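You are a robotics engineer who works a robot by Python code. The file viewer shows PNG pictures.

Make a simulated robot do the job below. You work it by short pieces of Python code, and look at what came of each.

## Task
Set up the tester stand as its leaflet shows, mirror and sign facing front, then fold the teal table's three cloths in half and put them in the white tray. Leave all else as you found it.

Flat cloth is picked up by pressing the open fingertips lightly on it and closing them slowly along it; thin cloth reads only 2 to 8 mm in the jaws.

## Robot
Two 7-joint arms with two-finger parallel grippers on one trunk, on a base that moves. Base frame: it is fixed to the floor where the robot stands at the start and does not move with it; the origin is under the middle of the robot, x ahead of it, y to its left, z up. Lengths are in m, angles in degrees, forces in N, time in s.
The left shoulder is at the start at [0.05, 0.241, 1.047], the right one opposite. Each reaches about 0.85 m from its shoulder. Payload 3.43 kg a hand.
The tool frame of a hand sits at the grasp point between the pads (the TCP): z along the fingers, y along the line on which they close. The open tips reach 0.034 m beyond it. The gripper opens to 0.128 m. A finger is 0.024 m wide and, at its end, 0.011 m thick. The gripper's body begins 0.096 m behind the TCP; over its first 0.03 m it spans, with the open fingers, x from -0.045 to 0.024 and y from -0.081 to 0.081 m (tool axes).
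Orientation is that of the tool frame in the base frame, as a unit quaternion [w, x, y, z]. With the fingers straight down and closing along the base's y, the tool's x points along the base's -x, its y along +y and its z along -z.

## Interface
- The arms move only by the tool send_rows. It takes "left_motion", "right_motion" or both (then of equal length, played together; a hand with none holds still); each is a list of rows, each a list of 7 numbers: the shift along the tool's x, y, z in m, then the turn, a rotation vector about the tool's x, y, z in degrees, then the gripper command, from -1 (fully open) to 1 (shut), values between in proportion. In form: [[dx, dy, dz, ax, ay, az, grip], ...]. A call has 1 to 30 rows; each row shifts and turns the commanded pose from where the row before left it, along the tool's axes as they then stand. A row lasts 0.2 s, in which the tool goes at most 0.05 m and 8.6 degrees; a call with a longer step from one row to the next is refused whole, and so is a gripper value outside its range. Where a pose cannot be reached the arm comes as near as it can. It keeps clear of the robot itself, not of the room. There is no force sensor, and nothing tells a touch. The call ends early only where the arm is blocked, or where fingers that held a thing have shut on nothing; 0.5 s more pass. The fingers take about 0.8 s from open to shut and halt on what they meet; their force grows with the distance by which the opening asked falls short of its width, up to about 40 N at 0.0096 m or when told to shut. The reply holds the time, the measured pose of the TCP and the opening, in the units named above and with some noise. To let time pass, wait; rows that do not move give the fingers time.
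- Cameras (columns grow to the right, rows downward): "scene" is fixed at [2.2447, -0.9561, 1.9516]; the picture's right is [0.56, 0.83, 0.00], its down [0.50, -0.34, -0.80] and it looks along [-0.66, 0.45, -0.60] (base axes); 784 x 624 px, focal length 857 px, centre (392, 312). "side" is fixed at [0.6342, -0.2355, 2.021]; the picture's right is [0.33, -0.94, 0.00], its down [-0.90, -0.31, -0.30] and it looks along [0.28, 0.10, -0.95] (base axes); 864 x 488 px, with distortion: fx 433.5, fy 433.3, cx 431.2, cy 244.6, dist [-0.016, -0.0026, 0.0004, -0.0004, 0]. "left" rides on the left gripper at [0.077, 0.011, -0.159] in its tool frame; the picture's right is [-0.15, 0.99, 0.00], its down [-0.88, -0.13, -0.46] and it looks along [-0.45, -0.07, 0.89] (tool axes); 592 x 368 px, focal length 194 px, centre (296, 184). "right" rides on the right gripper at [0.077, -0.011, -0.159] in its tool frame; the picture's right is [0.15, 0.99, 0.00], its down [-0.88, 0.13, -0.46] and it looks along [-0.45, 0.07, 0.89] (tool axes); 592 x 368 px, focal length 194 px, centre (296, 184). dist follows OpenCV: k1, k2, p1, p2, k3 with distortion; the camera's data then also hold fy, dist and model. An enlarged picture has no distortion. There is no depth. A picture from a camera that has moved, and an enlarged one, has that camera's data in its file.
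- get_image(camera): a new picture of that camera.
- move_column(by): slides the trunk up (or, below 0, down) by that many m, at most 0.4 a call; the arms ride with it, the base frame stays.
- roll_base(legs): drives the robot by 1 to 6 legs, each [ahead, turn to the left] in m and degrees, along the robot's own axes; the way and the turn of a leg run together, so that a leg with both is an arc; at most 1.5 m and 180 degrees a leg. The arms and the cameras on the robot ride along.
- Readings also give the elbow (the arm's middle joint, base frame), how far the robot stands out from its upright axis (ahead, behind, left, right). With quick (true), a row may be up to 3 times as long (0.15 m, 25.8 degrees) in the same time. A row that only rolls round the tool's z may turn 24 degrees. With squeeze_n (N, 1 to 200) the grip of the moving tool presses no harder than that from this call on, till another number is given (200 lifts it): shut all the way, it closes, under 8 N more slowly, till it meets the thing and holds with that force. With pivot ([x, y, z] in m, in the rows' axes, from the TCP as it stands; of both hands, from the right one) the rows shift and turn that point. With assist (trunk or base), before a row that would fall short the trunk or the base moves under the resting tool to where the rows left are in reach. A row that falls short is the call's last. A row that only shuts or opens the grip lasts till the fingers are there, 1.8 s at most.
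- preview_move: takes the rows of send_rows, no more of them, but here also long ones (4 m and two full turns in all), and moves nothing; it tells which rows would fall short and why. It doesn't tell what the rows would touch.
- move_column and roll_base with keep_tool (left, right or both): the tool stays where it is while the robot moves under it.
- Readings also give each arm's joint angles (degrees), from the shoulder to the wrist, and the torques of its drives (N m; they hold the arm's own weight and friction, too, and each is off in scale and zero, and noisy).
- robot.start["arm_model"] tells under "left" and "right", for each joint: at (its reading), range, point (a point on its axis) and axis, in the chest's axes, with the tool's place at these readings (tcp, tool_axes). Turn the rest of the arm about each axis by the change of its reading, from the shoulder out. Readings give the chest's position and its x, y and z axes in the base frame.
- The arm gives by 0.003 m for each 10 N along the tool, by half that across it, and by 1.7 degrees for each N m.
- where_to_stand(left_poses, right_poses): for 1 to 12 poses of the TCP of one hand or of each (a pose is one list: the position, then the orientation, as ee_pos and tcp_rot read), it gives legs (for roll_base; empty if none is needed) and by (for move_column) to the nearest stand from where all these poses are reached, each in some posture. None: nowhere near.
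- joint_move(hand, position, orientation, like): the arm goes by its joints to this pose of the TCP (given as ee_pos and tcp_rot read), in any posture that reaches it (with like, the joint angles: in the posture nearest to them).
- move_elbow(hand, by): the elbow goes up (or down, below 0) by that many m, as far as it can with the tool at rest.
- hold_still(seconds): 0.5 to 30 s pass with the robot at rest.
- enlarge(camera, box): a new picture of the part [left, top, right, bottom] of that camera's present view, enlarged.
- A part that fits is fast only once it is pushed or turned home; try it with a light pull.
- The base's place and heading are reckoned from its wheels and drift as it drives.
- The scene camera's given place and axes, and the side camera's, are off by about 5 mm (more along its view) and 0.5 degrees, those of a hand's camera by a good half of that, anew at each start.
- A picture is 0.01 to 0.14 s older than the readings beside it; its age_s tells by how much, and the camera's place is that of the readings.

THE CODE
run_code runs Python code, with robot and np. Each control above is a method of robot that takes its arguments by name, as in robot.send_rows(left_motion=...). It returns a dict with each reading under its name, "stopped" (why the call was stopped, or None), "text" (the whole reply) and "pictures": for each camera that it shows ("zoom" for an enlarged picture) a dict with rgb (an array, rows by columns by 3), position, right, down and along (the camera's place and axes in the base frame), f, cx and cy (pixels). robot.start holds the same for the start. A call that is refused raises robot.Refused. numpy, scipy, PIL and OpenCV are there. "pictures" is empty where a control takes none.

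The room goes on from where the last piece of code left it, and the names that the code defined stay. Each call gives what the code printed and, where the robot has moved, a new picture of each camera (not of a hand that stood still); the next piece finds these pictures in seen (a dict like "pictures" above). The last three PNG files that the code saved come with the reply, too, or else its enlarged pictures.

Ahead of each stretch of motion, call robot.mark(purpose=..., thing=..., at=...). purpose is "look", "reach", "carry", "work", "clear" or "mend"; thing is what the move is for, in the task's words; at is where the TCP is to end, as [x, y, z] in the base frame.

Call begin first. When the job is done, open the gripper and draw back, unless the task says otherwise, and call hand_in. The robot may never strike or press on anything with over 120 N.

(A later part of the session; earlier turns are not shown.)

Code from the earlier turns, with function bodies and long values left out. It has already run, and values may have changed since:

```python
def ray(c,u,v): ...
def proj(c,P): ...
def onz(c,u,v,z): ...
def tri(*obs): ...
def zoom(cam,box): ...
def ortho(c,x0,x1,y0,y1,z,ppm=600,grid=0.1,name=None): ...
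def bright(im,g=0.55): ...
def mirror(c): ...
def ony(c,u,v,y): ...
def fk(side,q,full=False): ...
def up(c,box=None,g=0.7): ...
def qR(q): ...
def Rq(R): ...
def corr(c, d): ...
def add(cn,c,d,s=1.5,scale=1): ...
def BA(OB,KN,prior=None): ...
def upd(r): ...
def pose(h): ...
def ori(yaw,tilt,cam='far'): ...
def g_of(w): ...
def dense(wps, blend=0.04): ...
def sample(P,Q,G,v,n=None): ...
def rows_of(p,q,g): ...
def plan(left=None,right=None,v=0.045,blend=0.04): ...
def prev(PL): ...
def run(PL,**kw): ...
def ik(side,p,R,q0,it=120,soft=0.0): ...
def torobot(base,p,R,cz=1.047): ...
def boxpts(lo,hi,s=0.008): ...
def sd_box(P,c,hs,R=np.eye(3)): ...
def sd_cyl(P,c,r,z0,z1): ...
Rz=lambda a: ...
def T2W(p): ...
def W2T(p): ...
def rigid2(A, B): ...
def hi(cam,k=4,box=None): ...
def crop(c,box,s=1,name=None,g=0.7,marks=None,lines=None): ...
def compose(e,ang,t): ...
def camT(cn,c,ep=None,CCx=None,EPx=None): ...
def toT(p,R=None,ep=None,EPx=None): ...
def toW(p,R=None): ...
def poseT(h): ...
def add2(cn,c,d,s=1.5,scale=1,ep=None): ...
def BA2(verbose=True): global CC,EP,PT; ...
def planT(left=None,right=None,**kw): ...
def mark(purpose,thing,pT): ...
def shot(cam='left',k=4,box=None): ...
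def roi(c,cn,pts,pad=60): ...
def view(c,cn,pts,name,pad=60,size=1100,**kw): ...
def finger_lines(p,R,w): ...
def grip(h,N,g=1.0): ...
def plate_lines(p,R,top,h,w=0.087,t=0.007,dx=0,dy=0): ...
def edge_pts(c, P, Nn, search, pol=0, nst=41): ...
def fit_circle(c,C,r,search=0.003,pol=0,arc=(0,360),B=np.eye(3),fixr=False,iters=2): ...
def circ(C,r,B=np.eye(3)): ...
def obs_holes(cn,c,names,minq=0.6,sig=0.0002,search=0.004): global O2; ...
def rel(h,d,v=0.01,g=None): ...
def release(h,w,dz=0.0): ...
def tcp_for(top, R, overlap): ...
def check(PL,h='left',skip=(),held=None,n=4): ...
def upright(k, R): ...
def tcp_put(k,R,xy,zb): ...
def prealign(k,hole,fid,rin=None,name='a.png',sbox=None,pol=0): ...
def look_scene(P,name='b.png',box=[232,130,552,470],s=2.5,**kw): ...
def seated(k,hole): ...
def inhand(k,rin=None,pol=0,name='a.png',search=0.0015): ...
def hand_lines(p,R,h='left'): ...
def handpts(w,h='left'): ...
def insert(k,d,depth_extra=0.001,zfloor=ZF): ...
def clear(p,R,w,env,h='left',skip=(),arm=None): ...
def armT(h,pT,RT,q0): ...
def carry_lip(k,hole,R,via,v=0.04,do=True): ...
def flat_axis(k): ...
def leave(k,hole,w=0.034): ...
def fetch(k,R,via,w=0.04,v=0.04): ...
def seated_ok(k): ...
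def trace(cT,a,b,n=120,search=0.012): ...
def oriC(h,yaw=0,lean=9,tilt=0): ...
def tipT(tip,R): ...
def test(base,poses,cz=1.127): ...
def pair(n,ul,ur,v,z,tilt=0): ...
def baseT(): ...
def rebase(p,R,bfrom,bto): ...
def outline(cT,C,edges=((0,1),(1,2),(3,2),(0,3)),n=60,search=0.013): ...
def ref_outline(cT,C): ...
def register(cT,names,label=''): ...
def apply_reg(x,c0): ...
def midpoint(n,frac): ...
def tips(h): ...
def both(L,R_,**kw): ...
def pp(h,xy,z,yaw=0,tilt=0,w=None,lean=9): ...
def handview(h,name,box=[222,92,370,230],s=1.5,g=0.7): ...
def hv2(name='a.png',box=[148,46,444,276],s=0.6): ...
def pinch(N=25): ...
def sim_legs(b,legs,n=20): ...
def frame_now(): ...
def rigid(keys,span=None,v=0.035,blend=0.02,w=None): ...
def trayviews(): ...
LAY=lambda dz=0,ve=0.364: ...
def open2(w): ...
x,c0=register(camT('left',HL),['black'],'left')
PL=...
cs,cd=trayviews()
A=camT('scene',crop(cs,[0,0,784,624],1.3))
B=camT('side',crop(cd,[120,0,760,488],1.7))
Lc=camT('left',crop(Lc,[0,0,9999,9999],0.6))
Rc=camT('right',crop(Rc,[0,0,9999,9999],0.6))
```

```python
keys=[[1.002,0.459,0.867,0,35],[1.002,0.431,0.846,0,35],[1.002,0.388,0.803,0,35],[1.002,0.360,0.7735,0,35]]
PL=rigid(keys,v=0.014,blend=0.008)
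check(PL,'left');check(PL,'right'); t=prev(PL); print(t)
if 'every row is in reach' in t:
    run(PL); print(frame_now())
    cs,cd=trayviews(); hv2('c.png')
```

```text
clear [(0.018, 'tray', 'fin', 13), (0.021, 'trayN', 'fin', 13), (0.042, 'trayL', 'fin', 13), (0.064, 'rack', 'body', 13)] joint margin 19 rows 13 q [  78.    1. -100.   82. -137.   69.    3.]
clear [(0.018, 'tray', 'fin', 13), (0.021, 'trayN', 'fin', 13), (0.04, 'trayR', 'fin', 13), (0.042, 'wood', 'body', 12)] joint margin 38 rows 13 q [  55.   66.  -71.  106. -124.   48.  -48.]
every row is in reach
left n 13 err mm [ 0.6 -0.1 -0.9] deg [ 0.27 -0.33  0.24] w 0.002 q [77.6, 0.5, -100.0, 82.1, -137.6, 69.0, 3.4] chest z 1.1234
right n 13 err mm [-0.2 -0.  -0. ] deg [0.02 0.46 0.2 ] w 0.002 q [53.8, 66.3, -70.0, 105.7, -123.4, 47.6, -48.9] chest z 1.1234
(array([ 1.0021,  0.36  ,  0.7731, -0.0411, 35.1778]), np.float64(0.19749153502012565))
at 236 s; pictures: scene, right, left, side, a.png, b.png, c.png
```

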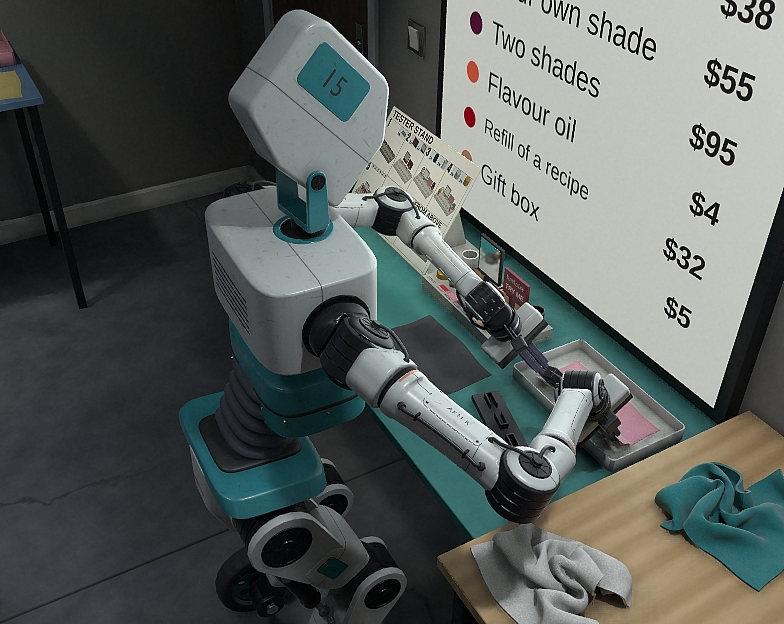

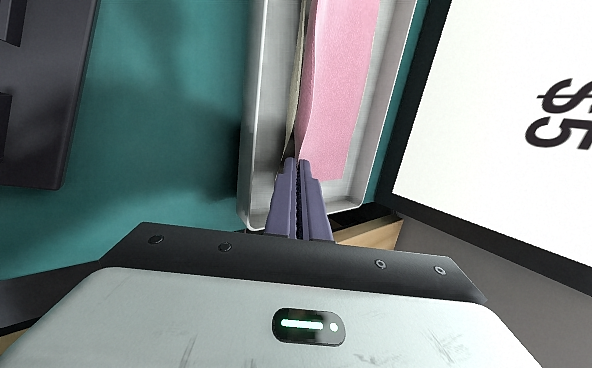

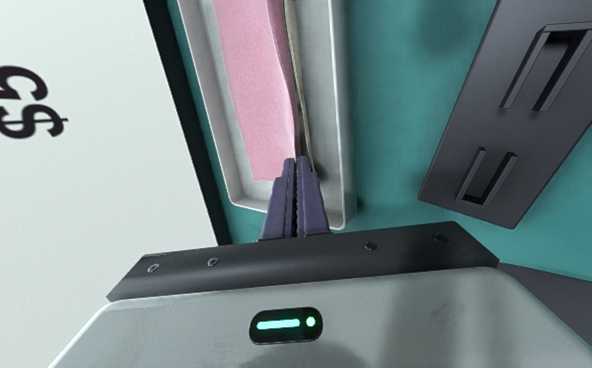

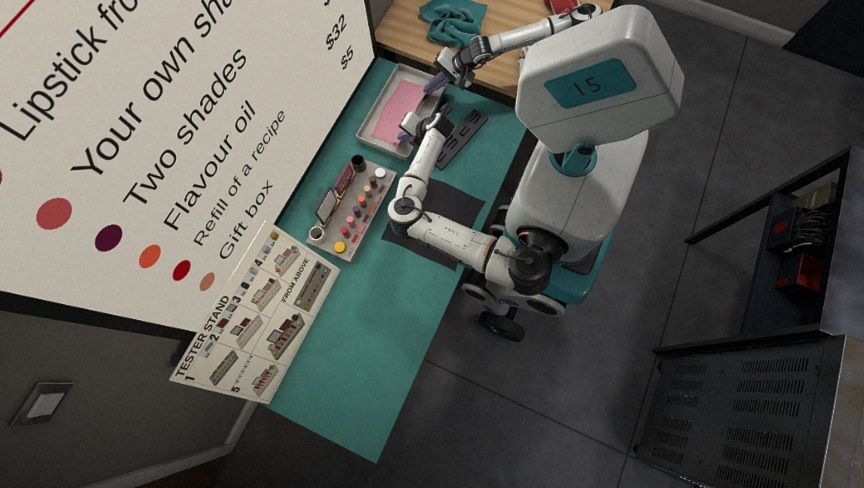

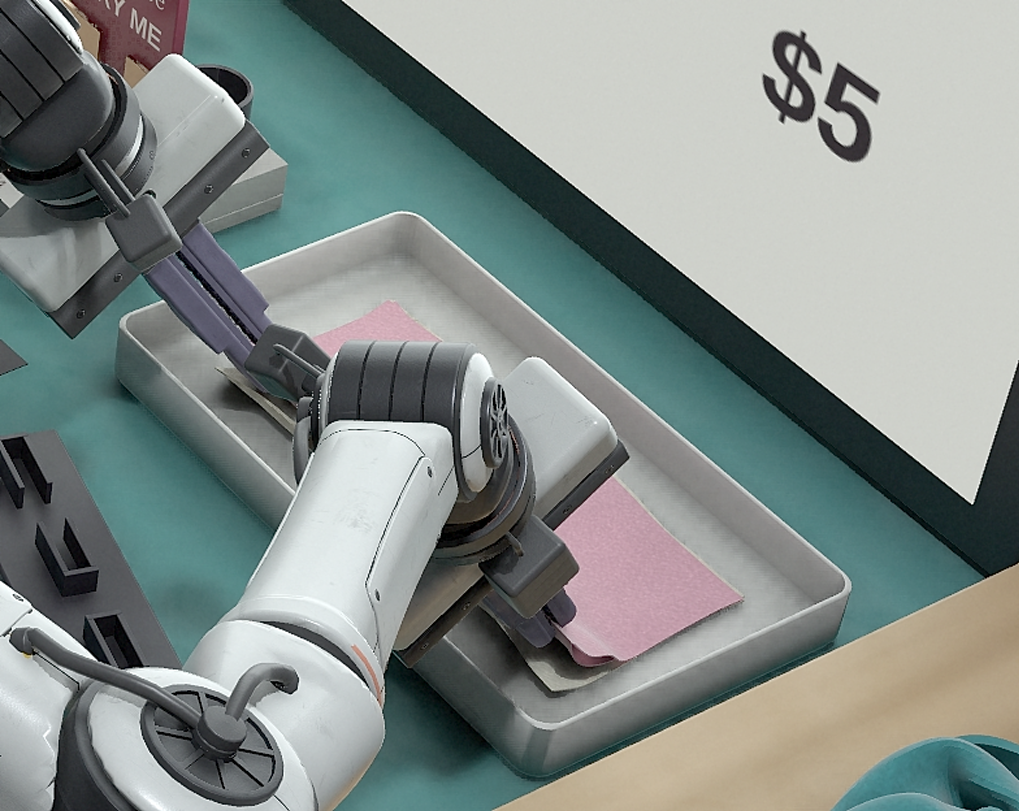

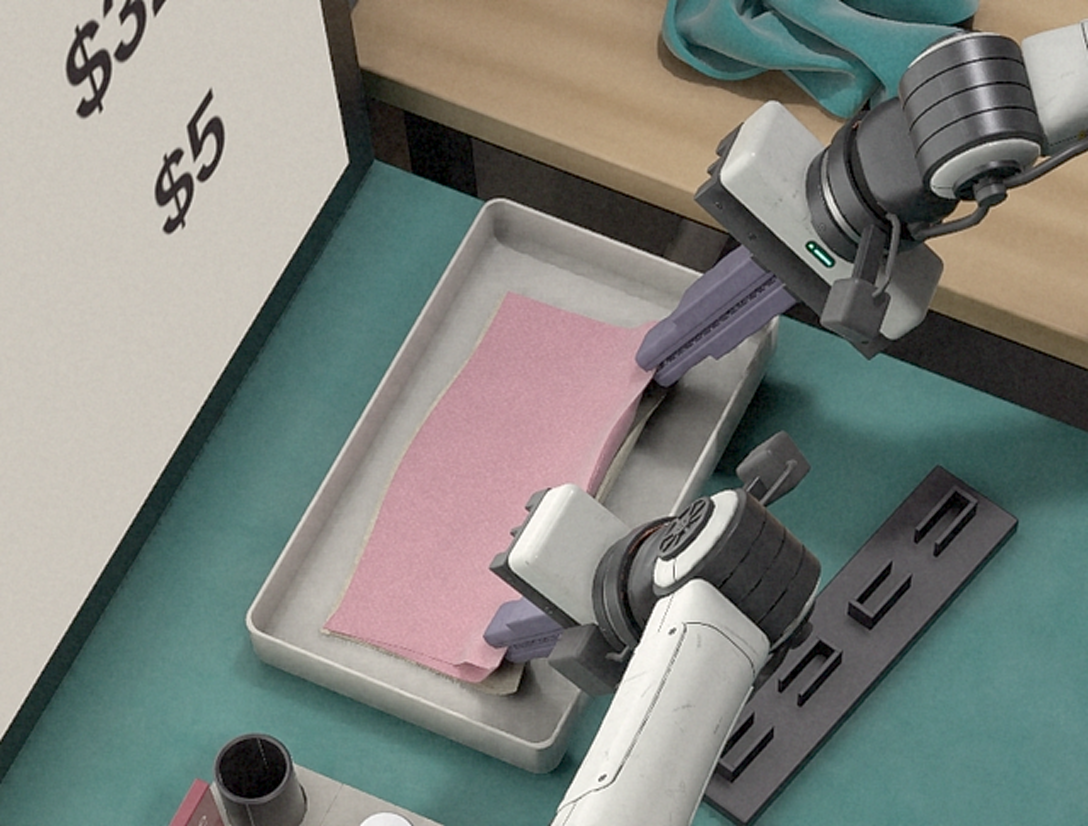

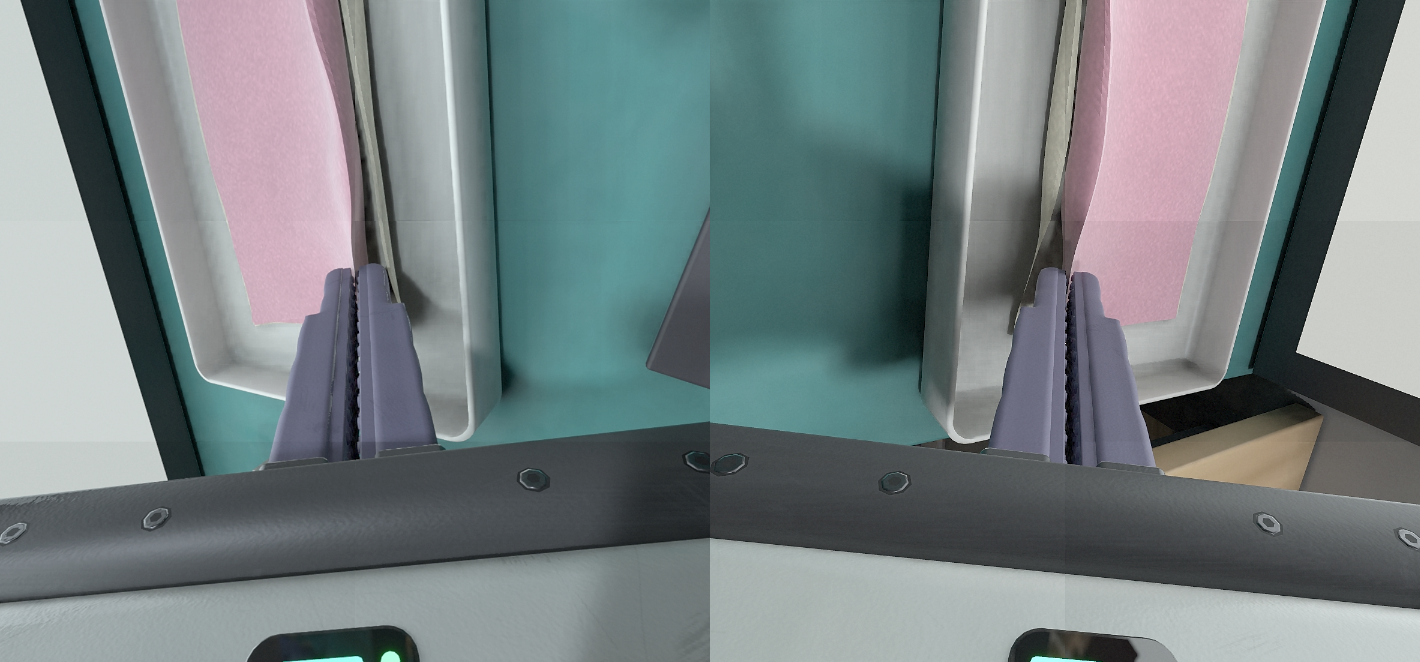

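```python
f,_=frame_now()
mark('clear','pink cloth',np.array([f[0],f[1]-0.06,f[2]+0.105]))
open2(0.02)
f,_=frame_now()
PL=rigid([[f[0],f[1]-0.018,f[2]+0.02,0,35],[f[0],f[1]-0.045,f[2]+0.075,0,28]],v=0.022,blend=0.008)
check(PL,'left');check(PL,'right')
run(PL)
cs,cd=trayviews(); hv2('c.png')
```

```text
0.02 0.02
clear [(0.01, 'trayN', 'fin', 1), (0.012, 'tray', 'fin', 0), (0.042, 'trayL', 'fin', 0), (0.063, 'rack', 'body', 0)] joint margin 23 rows 6 q [  85.    2.  -92.   90. -123.   80.    1.]
clear [(0.011, 'trayN', 'fin', 1), (0.013, 'tray', 'fin', 0), (0.04, 'trayR', 'fin', 0), (0.041, 'wood', 'body', 0)] joint margin 29 rows 6 q [  62.   72.  -66.  115. -109.   64.  -51.]
left n 6 err mm [ 0.5 -0.1  0.9] deg [0.17 0.39 0.06] w 0.02 q [84.8, 1.8, -91.5, 90.2, -123.4, 80.0, 0.7] chest z 1.1234
right n 6 err mm [-0.9 -0.3  0.3] deg [0.08 0.02 0.07] w 0.02 q [61.8, 71.6, -64.8, 114.8, -109.8, 64.6, -50.4] chest z 1.1234
at 238 s; pictures: scene, right, left, side, a.png, b.png, c.png
```

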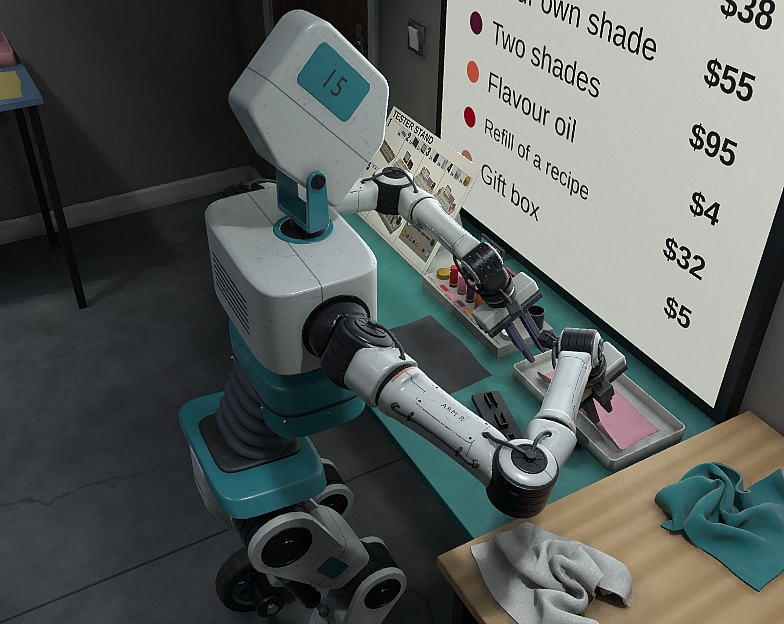

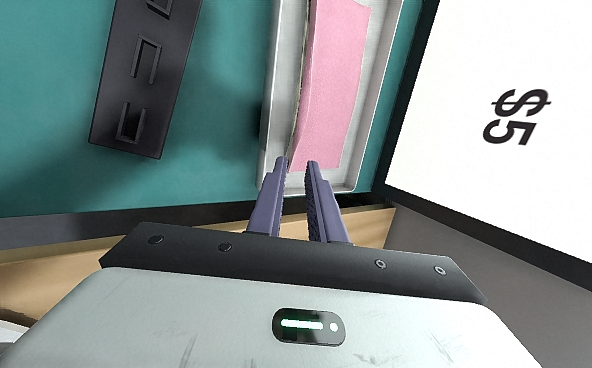

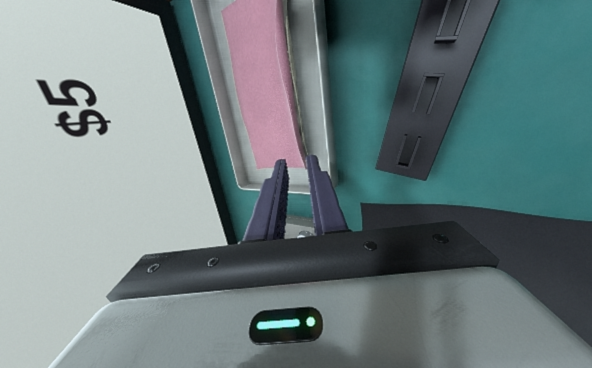

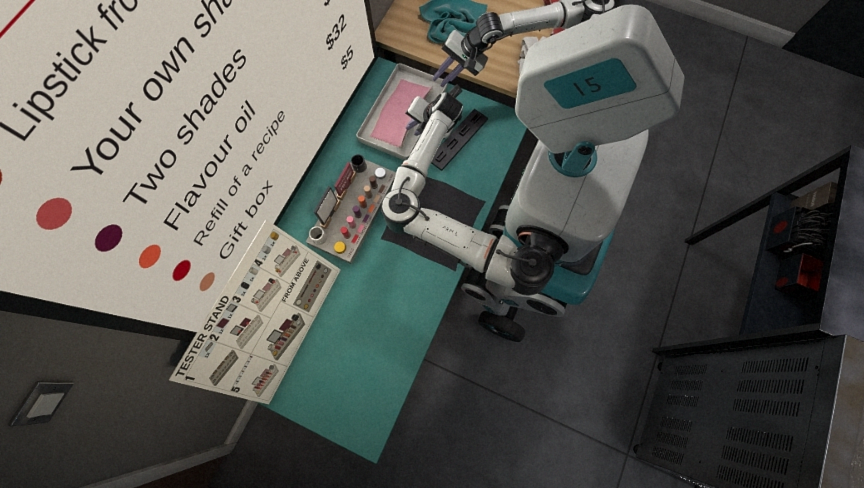

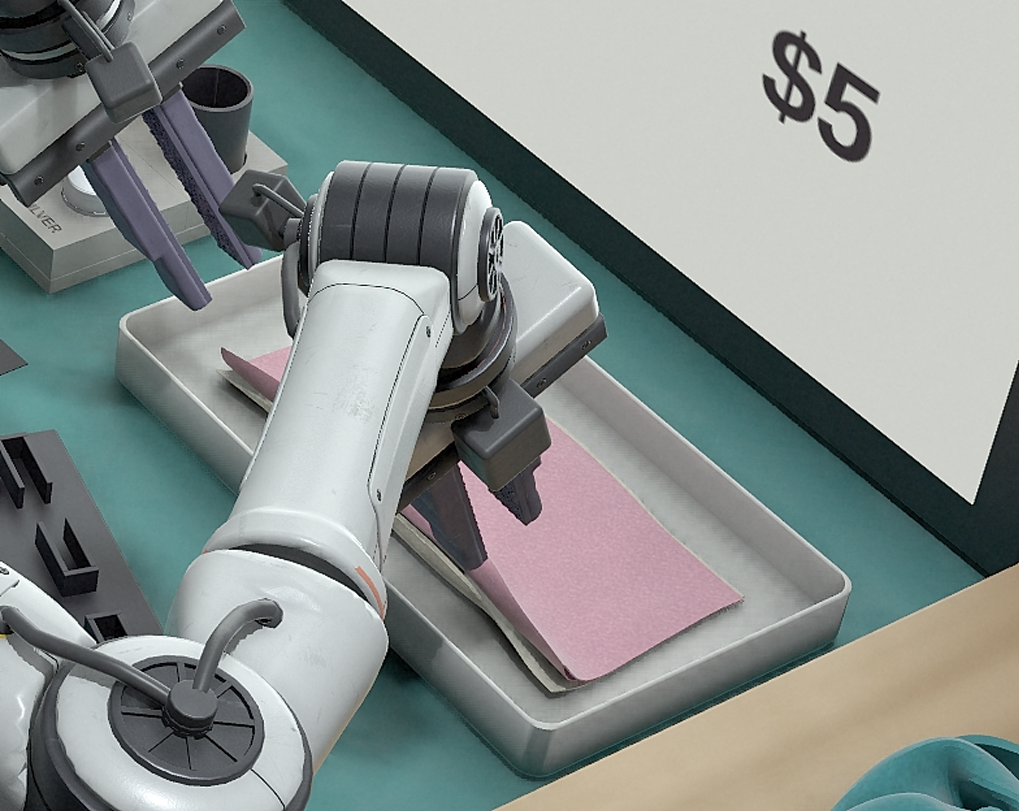

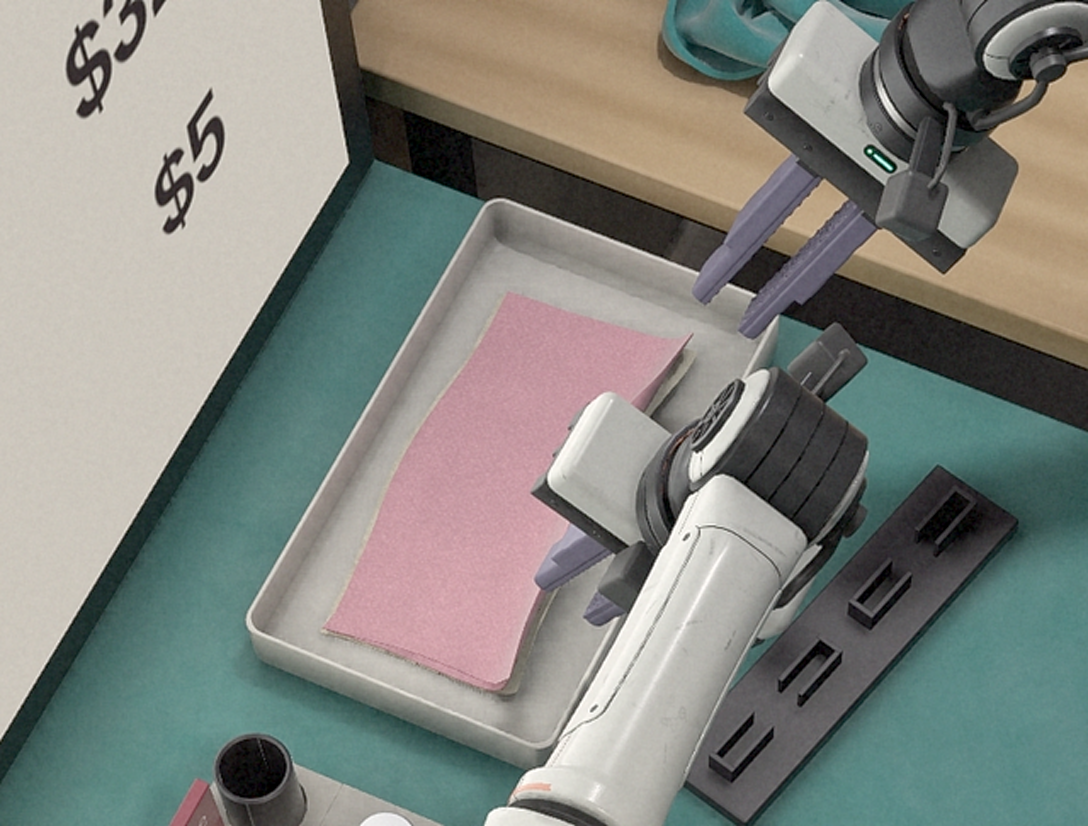

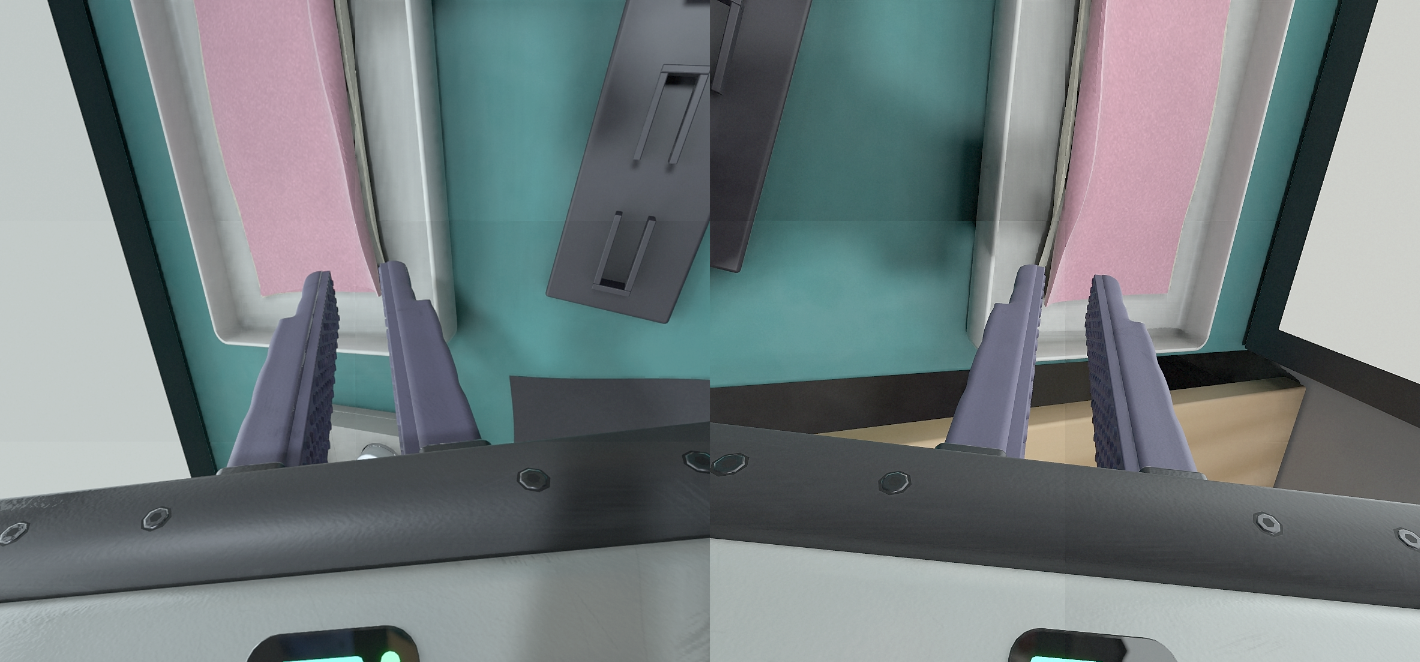

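```python
print(frame_now())
PL=rigid([[0.88,0.215,0.865,0,12],[0.715,0.152,0.845,0.6,0],[0.698,0.149,0.80,0.6,0]],span=0.198,w=0.048,v=0.035,blend=0.03)
check(PL,'left');check(PL,'right'); print(prev(PL))
PL2=rigid([[0.88,0.215,0.865,0,12],[0.715,0.152,0.845,0.6,0],[0.698,0.149,0.80,0.6,0],[0.698,0.149,0.745,0.6,0],[0.698,0.149,0.875,0.6,0],[0.76,0.20,0.925,0,4]],span=0.198,w=0.048,v=0.04,blend=0.005)
check(PL2,'left');check(PL2,'right'); print(prev(PL2))
print([ (j['range']) for j in robot.start['arm_model']['left']['joints']] if 'joints' in robot.start['arm_model']['left'] else robot.start['arm_model']['left'].keys())
```

```text
(array([ 1.0018,  0.3149,  0.8488, -0.0919, 28.1003]), np.float64(0.1961563409211953))
clear [(0.06, 'trayN', 'fin', 0), (0.073, 'trayL', 'fin', 1), (0.076, 'rack', 'fin', 2), (0.091, 'tray', 'fin', 0)] joint margin 13 rows 12 q [ 74.  62. -85. 130. -98.  80. -20.]
clear [(0.059, 'rack', 'fin', 12), (0.06, 'trayN', 'fin', 0), (0.075, 'trayR', 'fin', 0), (0.086, 'wood', 'body', 0)] joint margin 18 rows 12 q [  67.   22.  -77.  115. -108.   93.   -3.]
every row is in reach
clear [(0.06, 'trayN', 'fin', 0), (0.073, 'trayL', 'fin', 1), (0.077, 'rack', 'fin', 1), (0.091, 'tray', 'fin', 0)] joint margin 12 rows 18 q [ 89.  47. -76. 121. -85.  92. -14.]
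clear [(0.052, 'rack', 'fin', 12), (0.06, 'trayN', 'fin', 0), (0.075, 'trayR', 'fin', 0), (0.086, 'wood', 'body', 0)] joint margin 13 rows 18 q [ 79.  30. -65. 115. -93. 102. -10.]
every row is in reach
dict_keys(['at', 'range', 'point', 'axis', 'slides', 'tcp', 'tool_axes'])
at 238 s; pictures: scene, side
```

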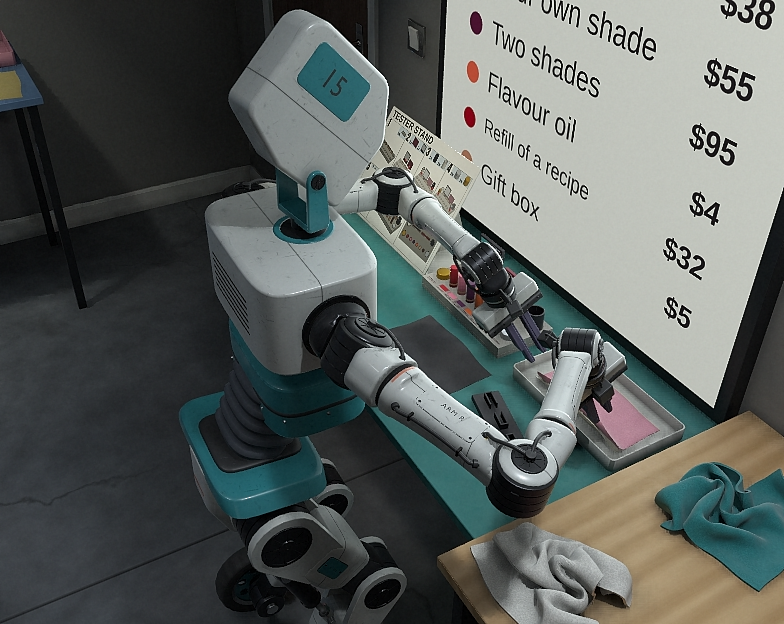

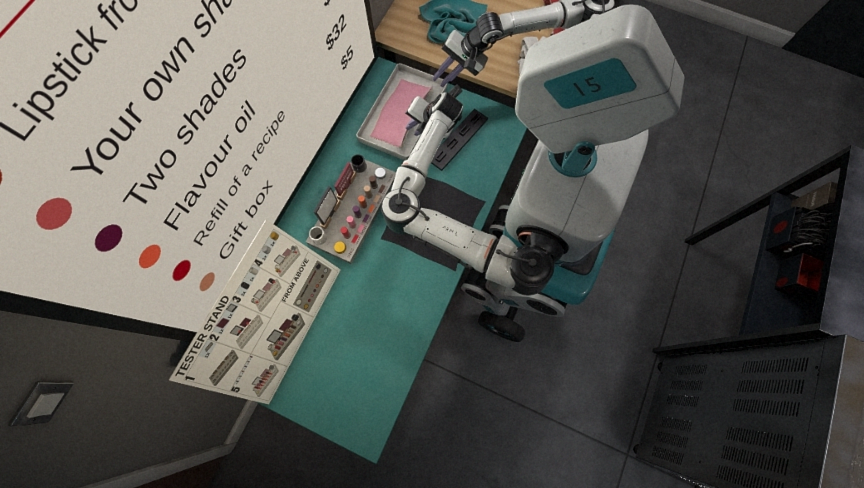

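```python
mark('reach','black cloth',np.array([0.698,0.149,0.779]))
run(PL)
print(frame_now())
HL=shot('left')
x,c0=register(camT('left',HL),['black'],'left')
ortho(camT('left',HL),0.5,0.95,-0.05,0.35,0.745,ppm=2000,name='c.png')
cs,cd=trayviews()
```

```text
left n 12 err mm [-0.2  0.5 -1.2] deg [-0.22 -0.06 -0.22] w 0.049 q [74.3, 62.5, -85.2, 130.2, -98.0, 79.2, -20.8] chest z 1.1231
right n 12 err mm [-0.1  1.2 -0.9] deg [-0.03 -0.28 -0.31] w 0.049 q [67.5, 22.0, -78.2, 114.9, -107.4, 92.5, -2.9] chest z 1.1231
(array([ 0.6979,  0.1498,  0.799 ,  0.8436, -0.108 ]), np.float64(0.198219712491754))
left yaw 0.12 shift mm [-0.   0.3] about [0.632 0.156] inliers 138/155
at 241 s; pictures: scene, right, left, side, c.png, a.png, b.png
```

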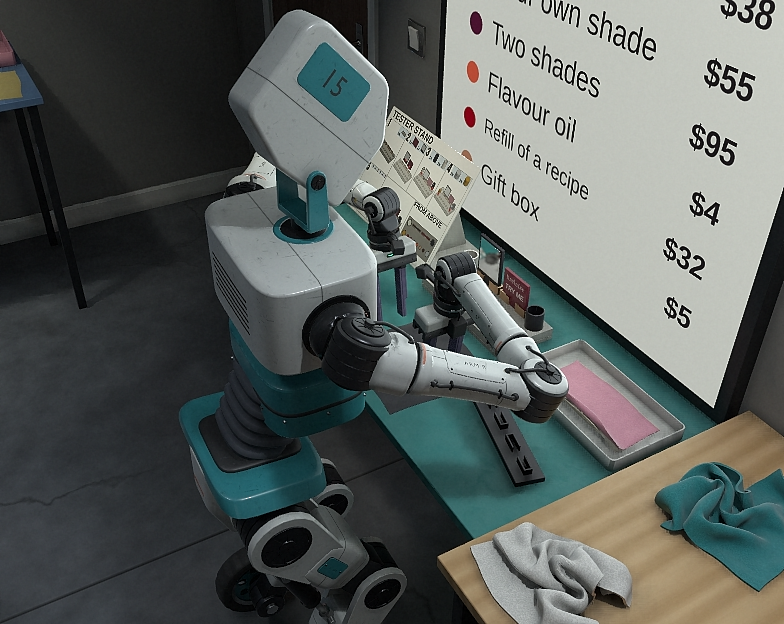

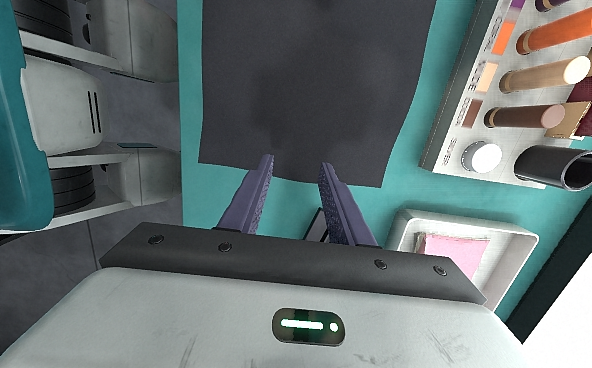

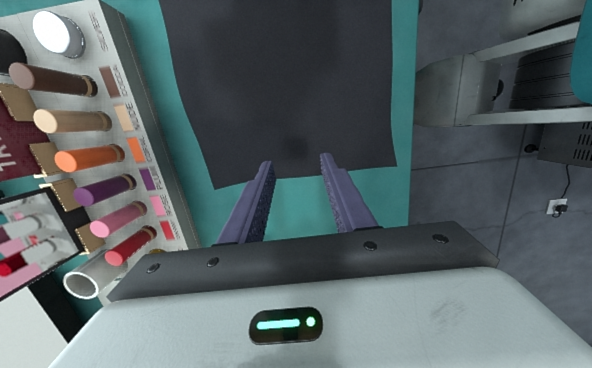

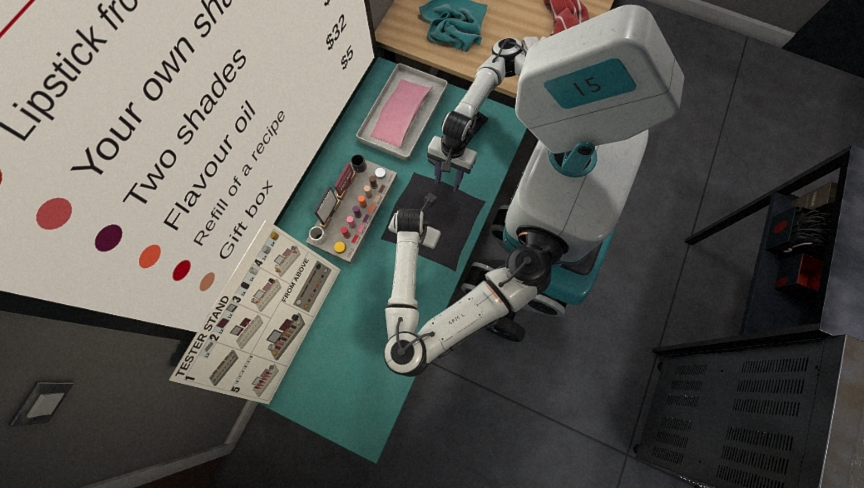

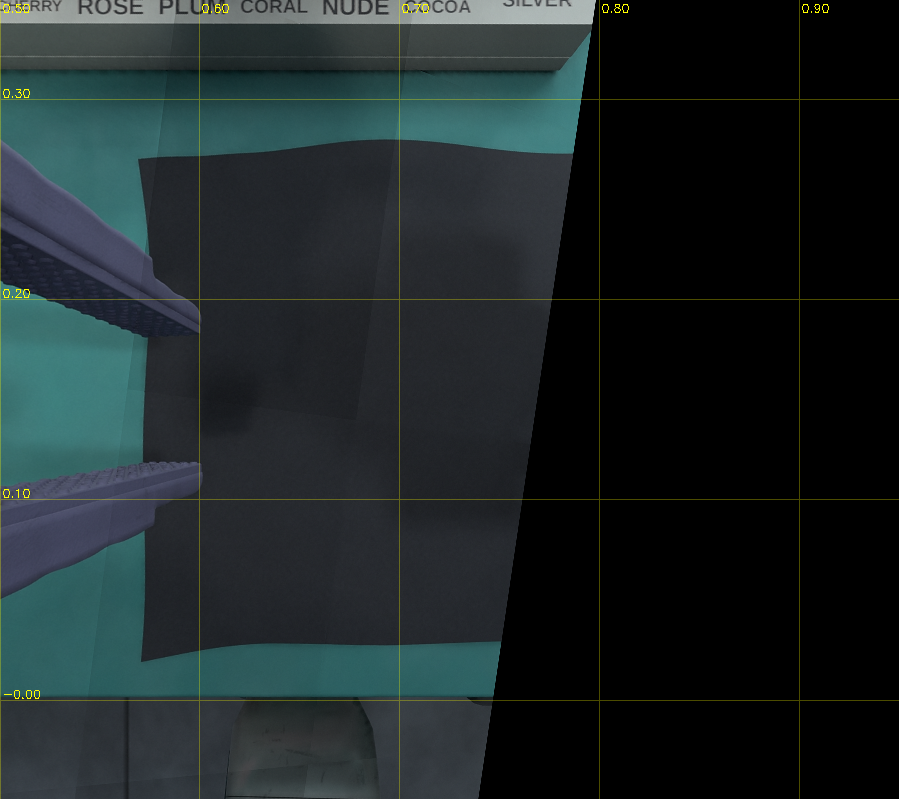

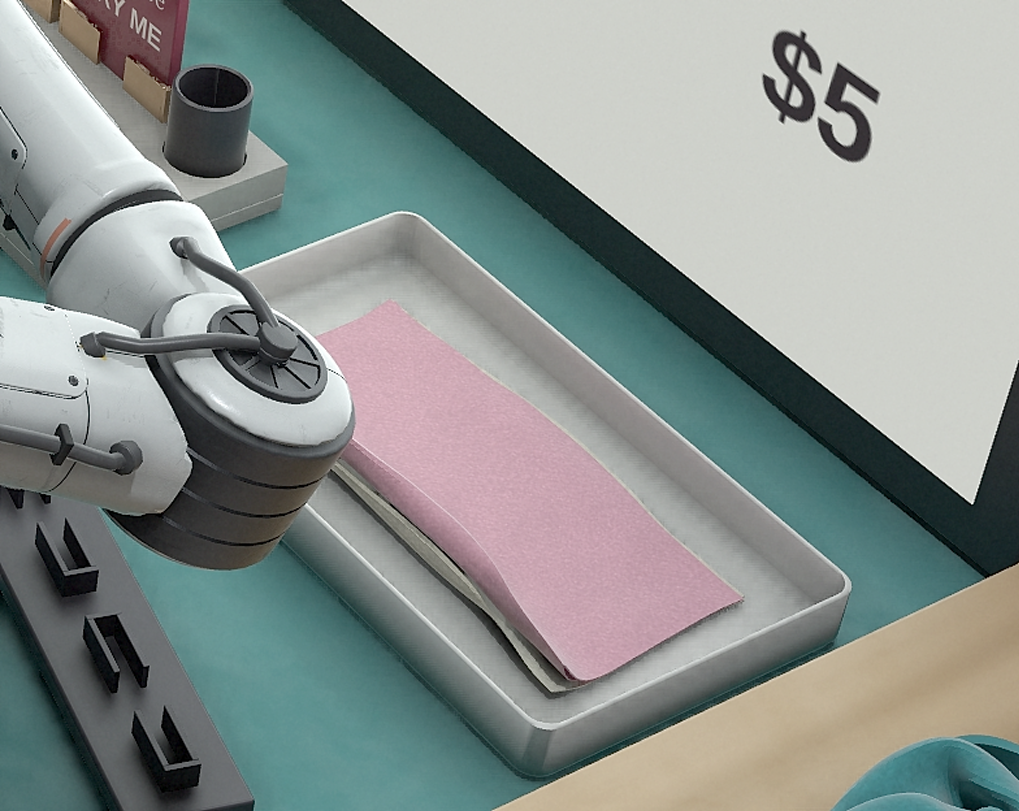

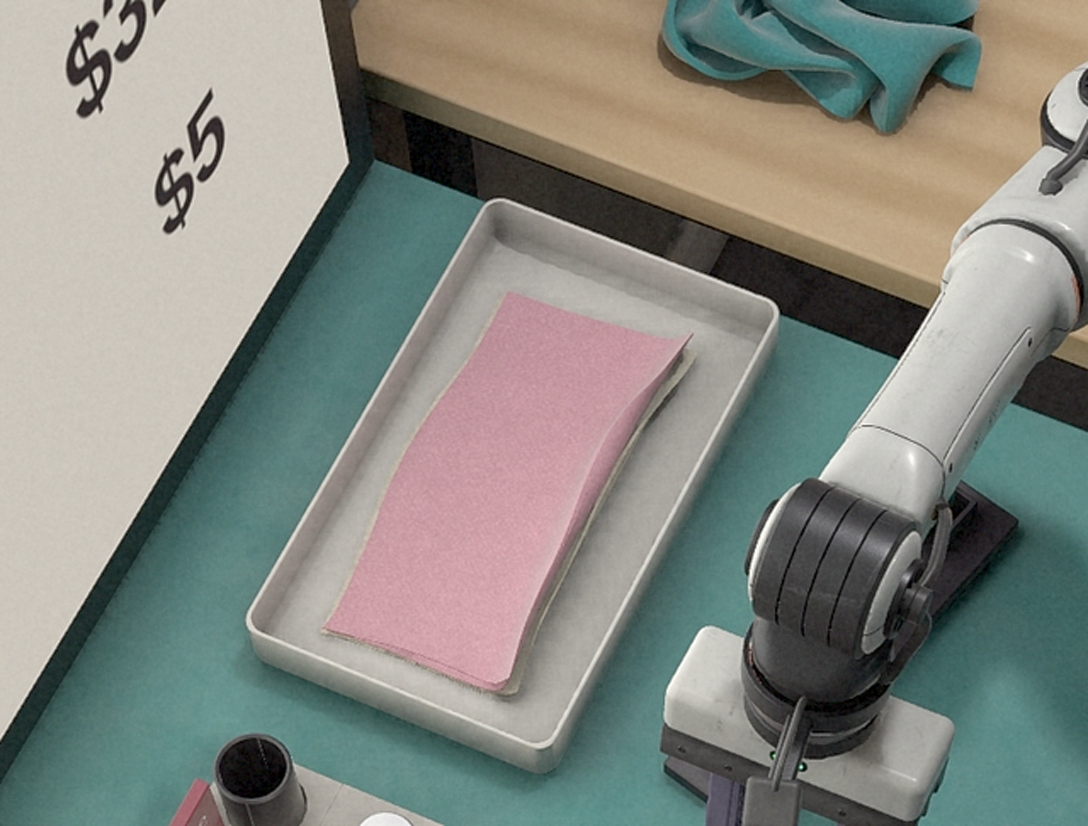

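```python
pl=(0.599,0.1475); pr=(0.797,0.150); yaw=0.6
run(both([pp('left',pl,0.752,yaw)],[pp('right',pr,0.752,yaw)],v=0.025,blend=0))
run(both([pp('left',pl,0.7452,yaw)],[pp('right',pr,0.7452,yaw)],v=0.004,blend=0))
print(tips('left'),tips('right'))
hv2('a.png')
```

```text
left n 4 err mm [0.1 0.7 0. ] deg [-0.02 -0.18  0.14] w 0.049 q [68.5, 61.4, -88.4, 127.7, -105.5, 74.1, -21.0] chest z 1.1232
right n 4 err mm [ 0.   0.2 -0.1] deg [0.14 0.06 0.25] w 0.049 q [63.1, 22.9, -82.3, 113.0, -113.4, 87.3, -5.5] chest z 1.1232
left n 3 err mm [-0.2 -0.6  2.3] deg [-0.01 -0.06  0.03] w 0.0464 q [67.9, 61.4, -88.7, 127.5, -106.2, 73.7, -21.1] chest z 1.1233
right n 3 err mm [-0.1  0.2  2.6] deg [-0.    0.41 -0.2 ] w 0.0464 q [62.5, 23.1, -82.4, 112.6, -113.7, 86.7, -5.5] chest z 1.1233
[0.5989 0.1469 0.7475] [0.7967 0.1502 0.7479]
at 243 s; pictures: scene, right, left, side, a.png
```

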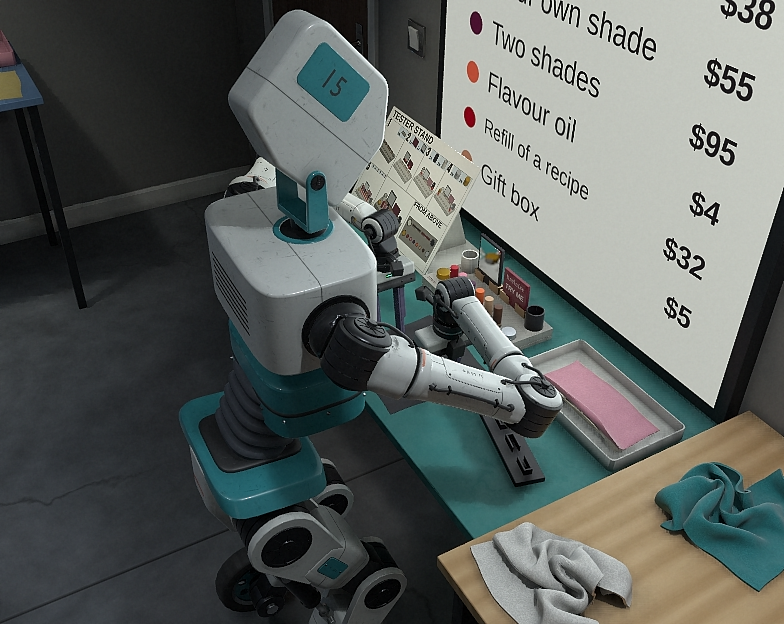

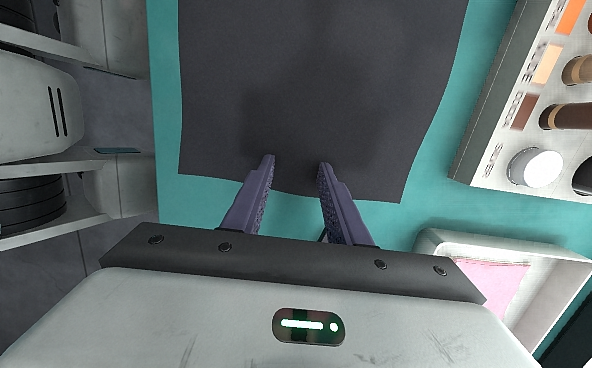

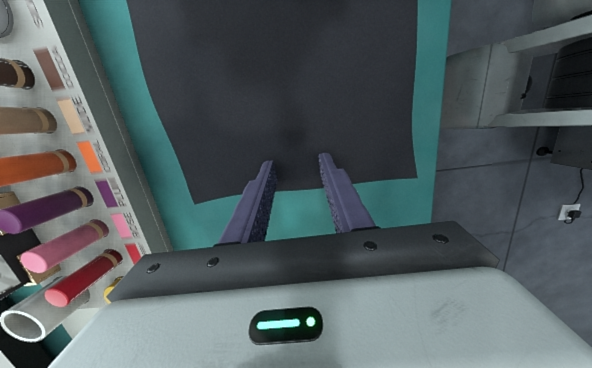

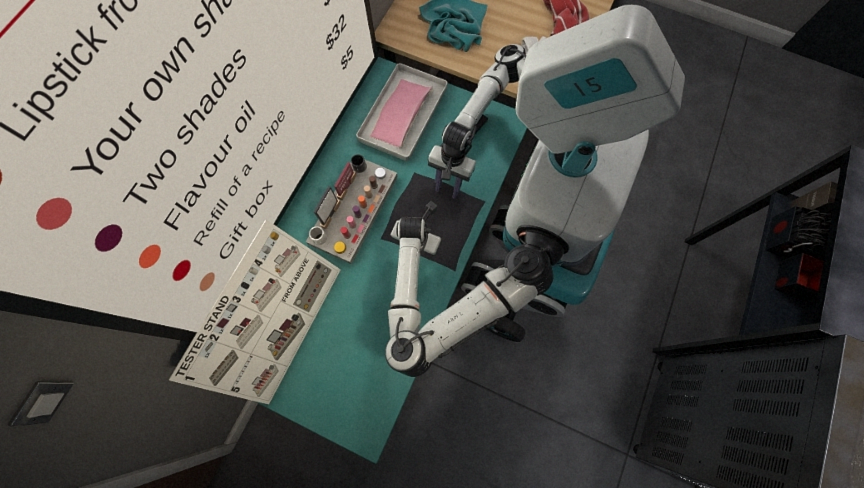

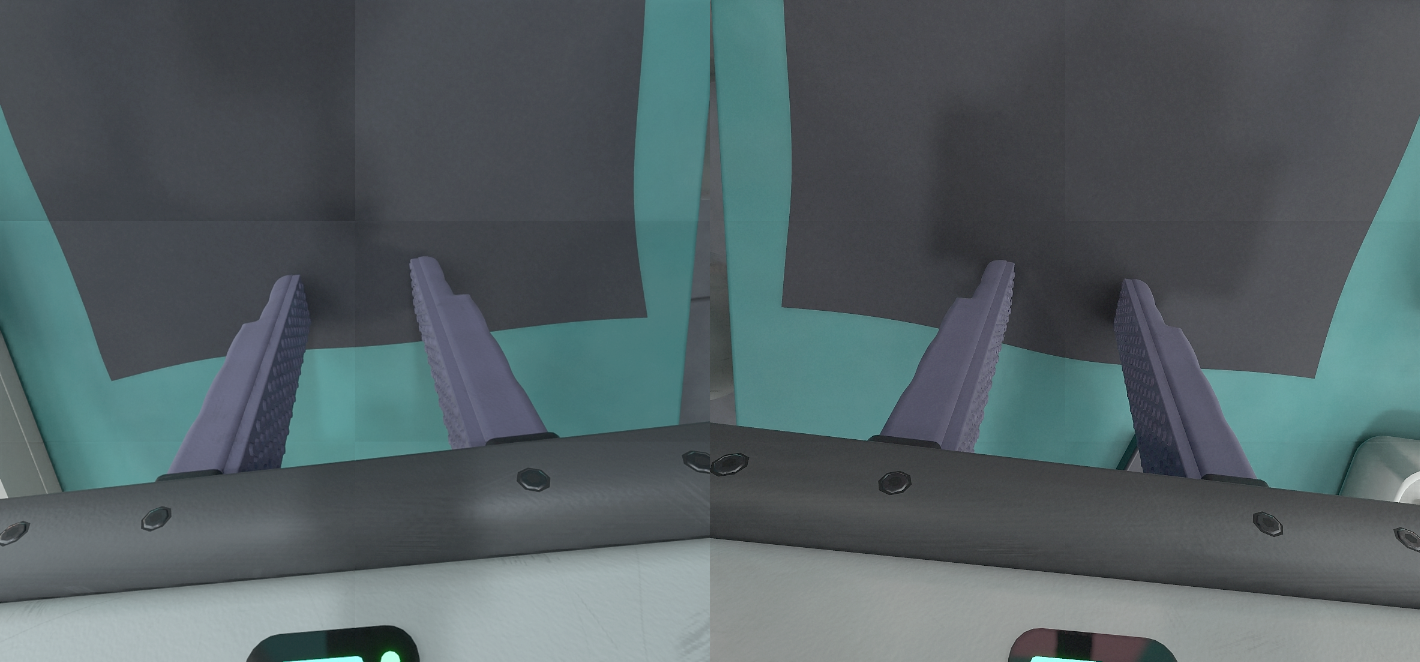

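```python
mark('work','black cloth',np.array([0.698,0.149,0.779]))
pinch()
hv2('c.png')
cs,cd=trayviews()
```

```text
widths 0.002 0.002 t 247.1 [0.5997 0.1473 0.7476] [0.7961 0.1495 0.7478]
at 247 s; pictures: scene, right, left, side, c.png, a.png, b.png
```

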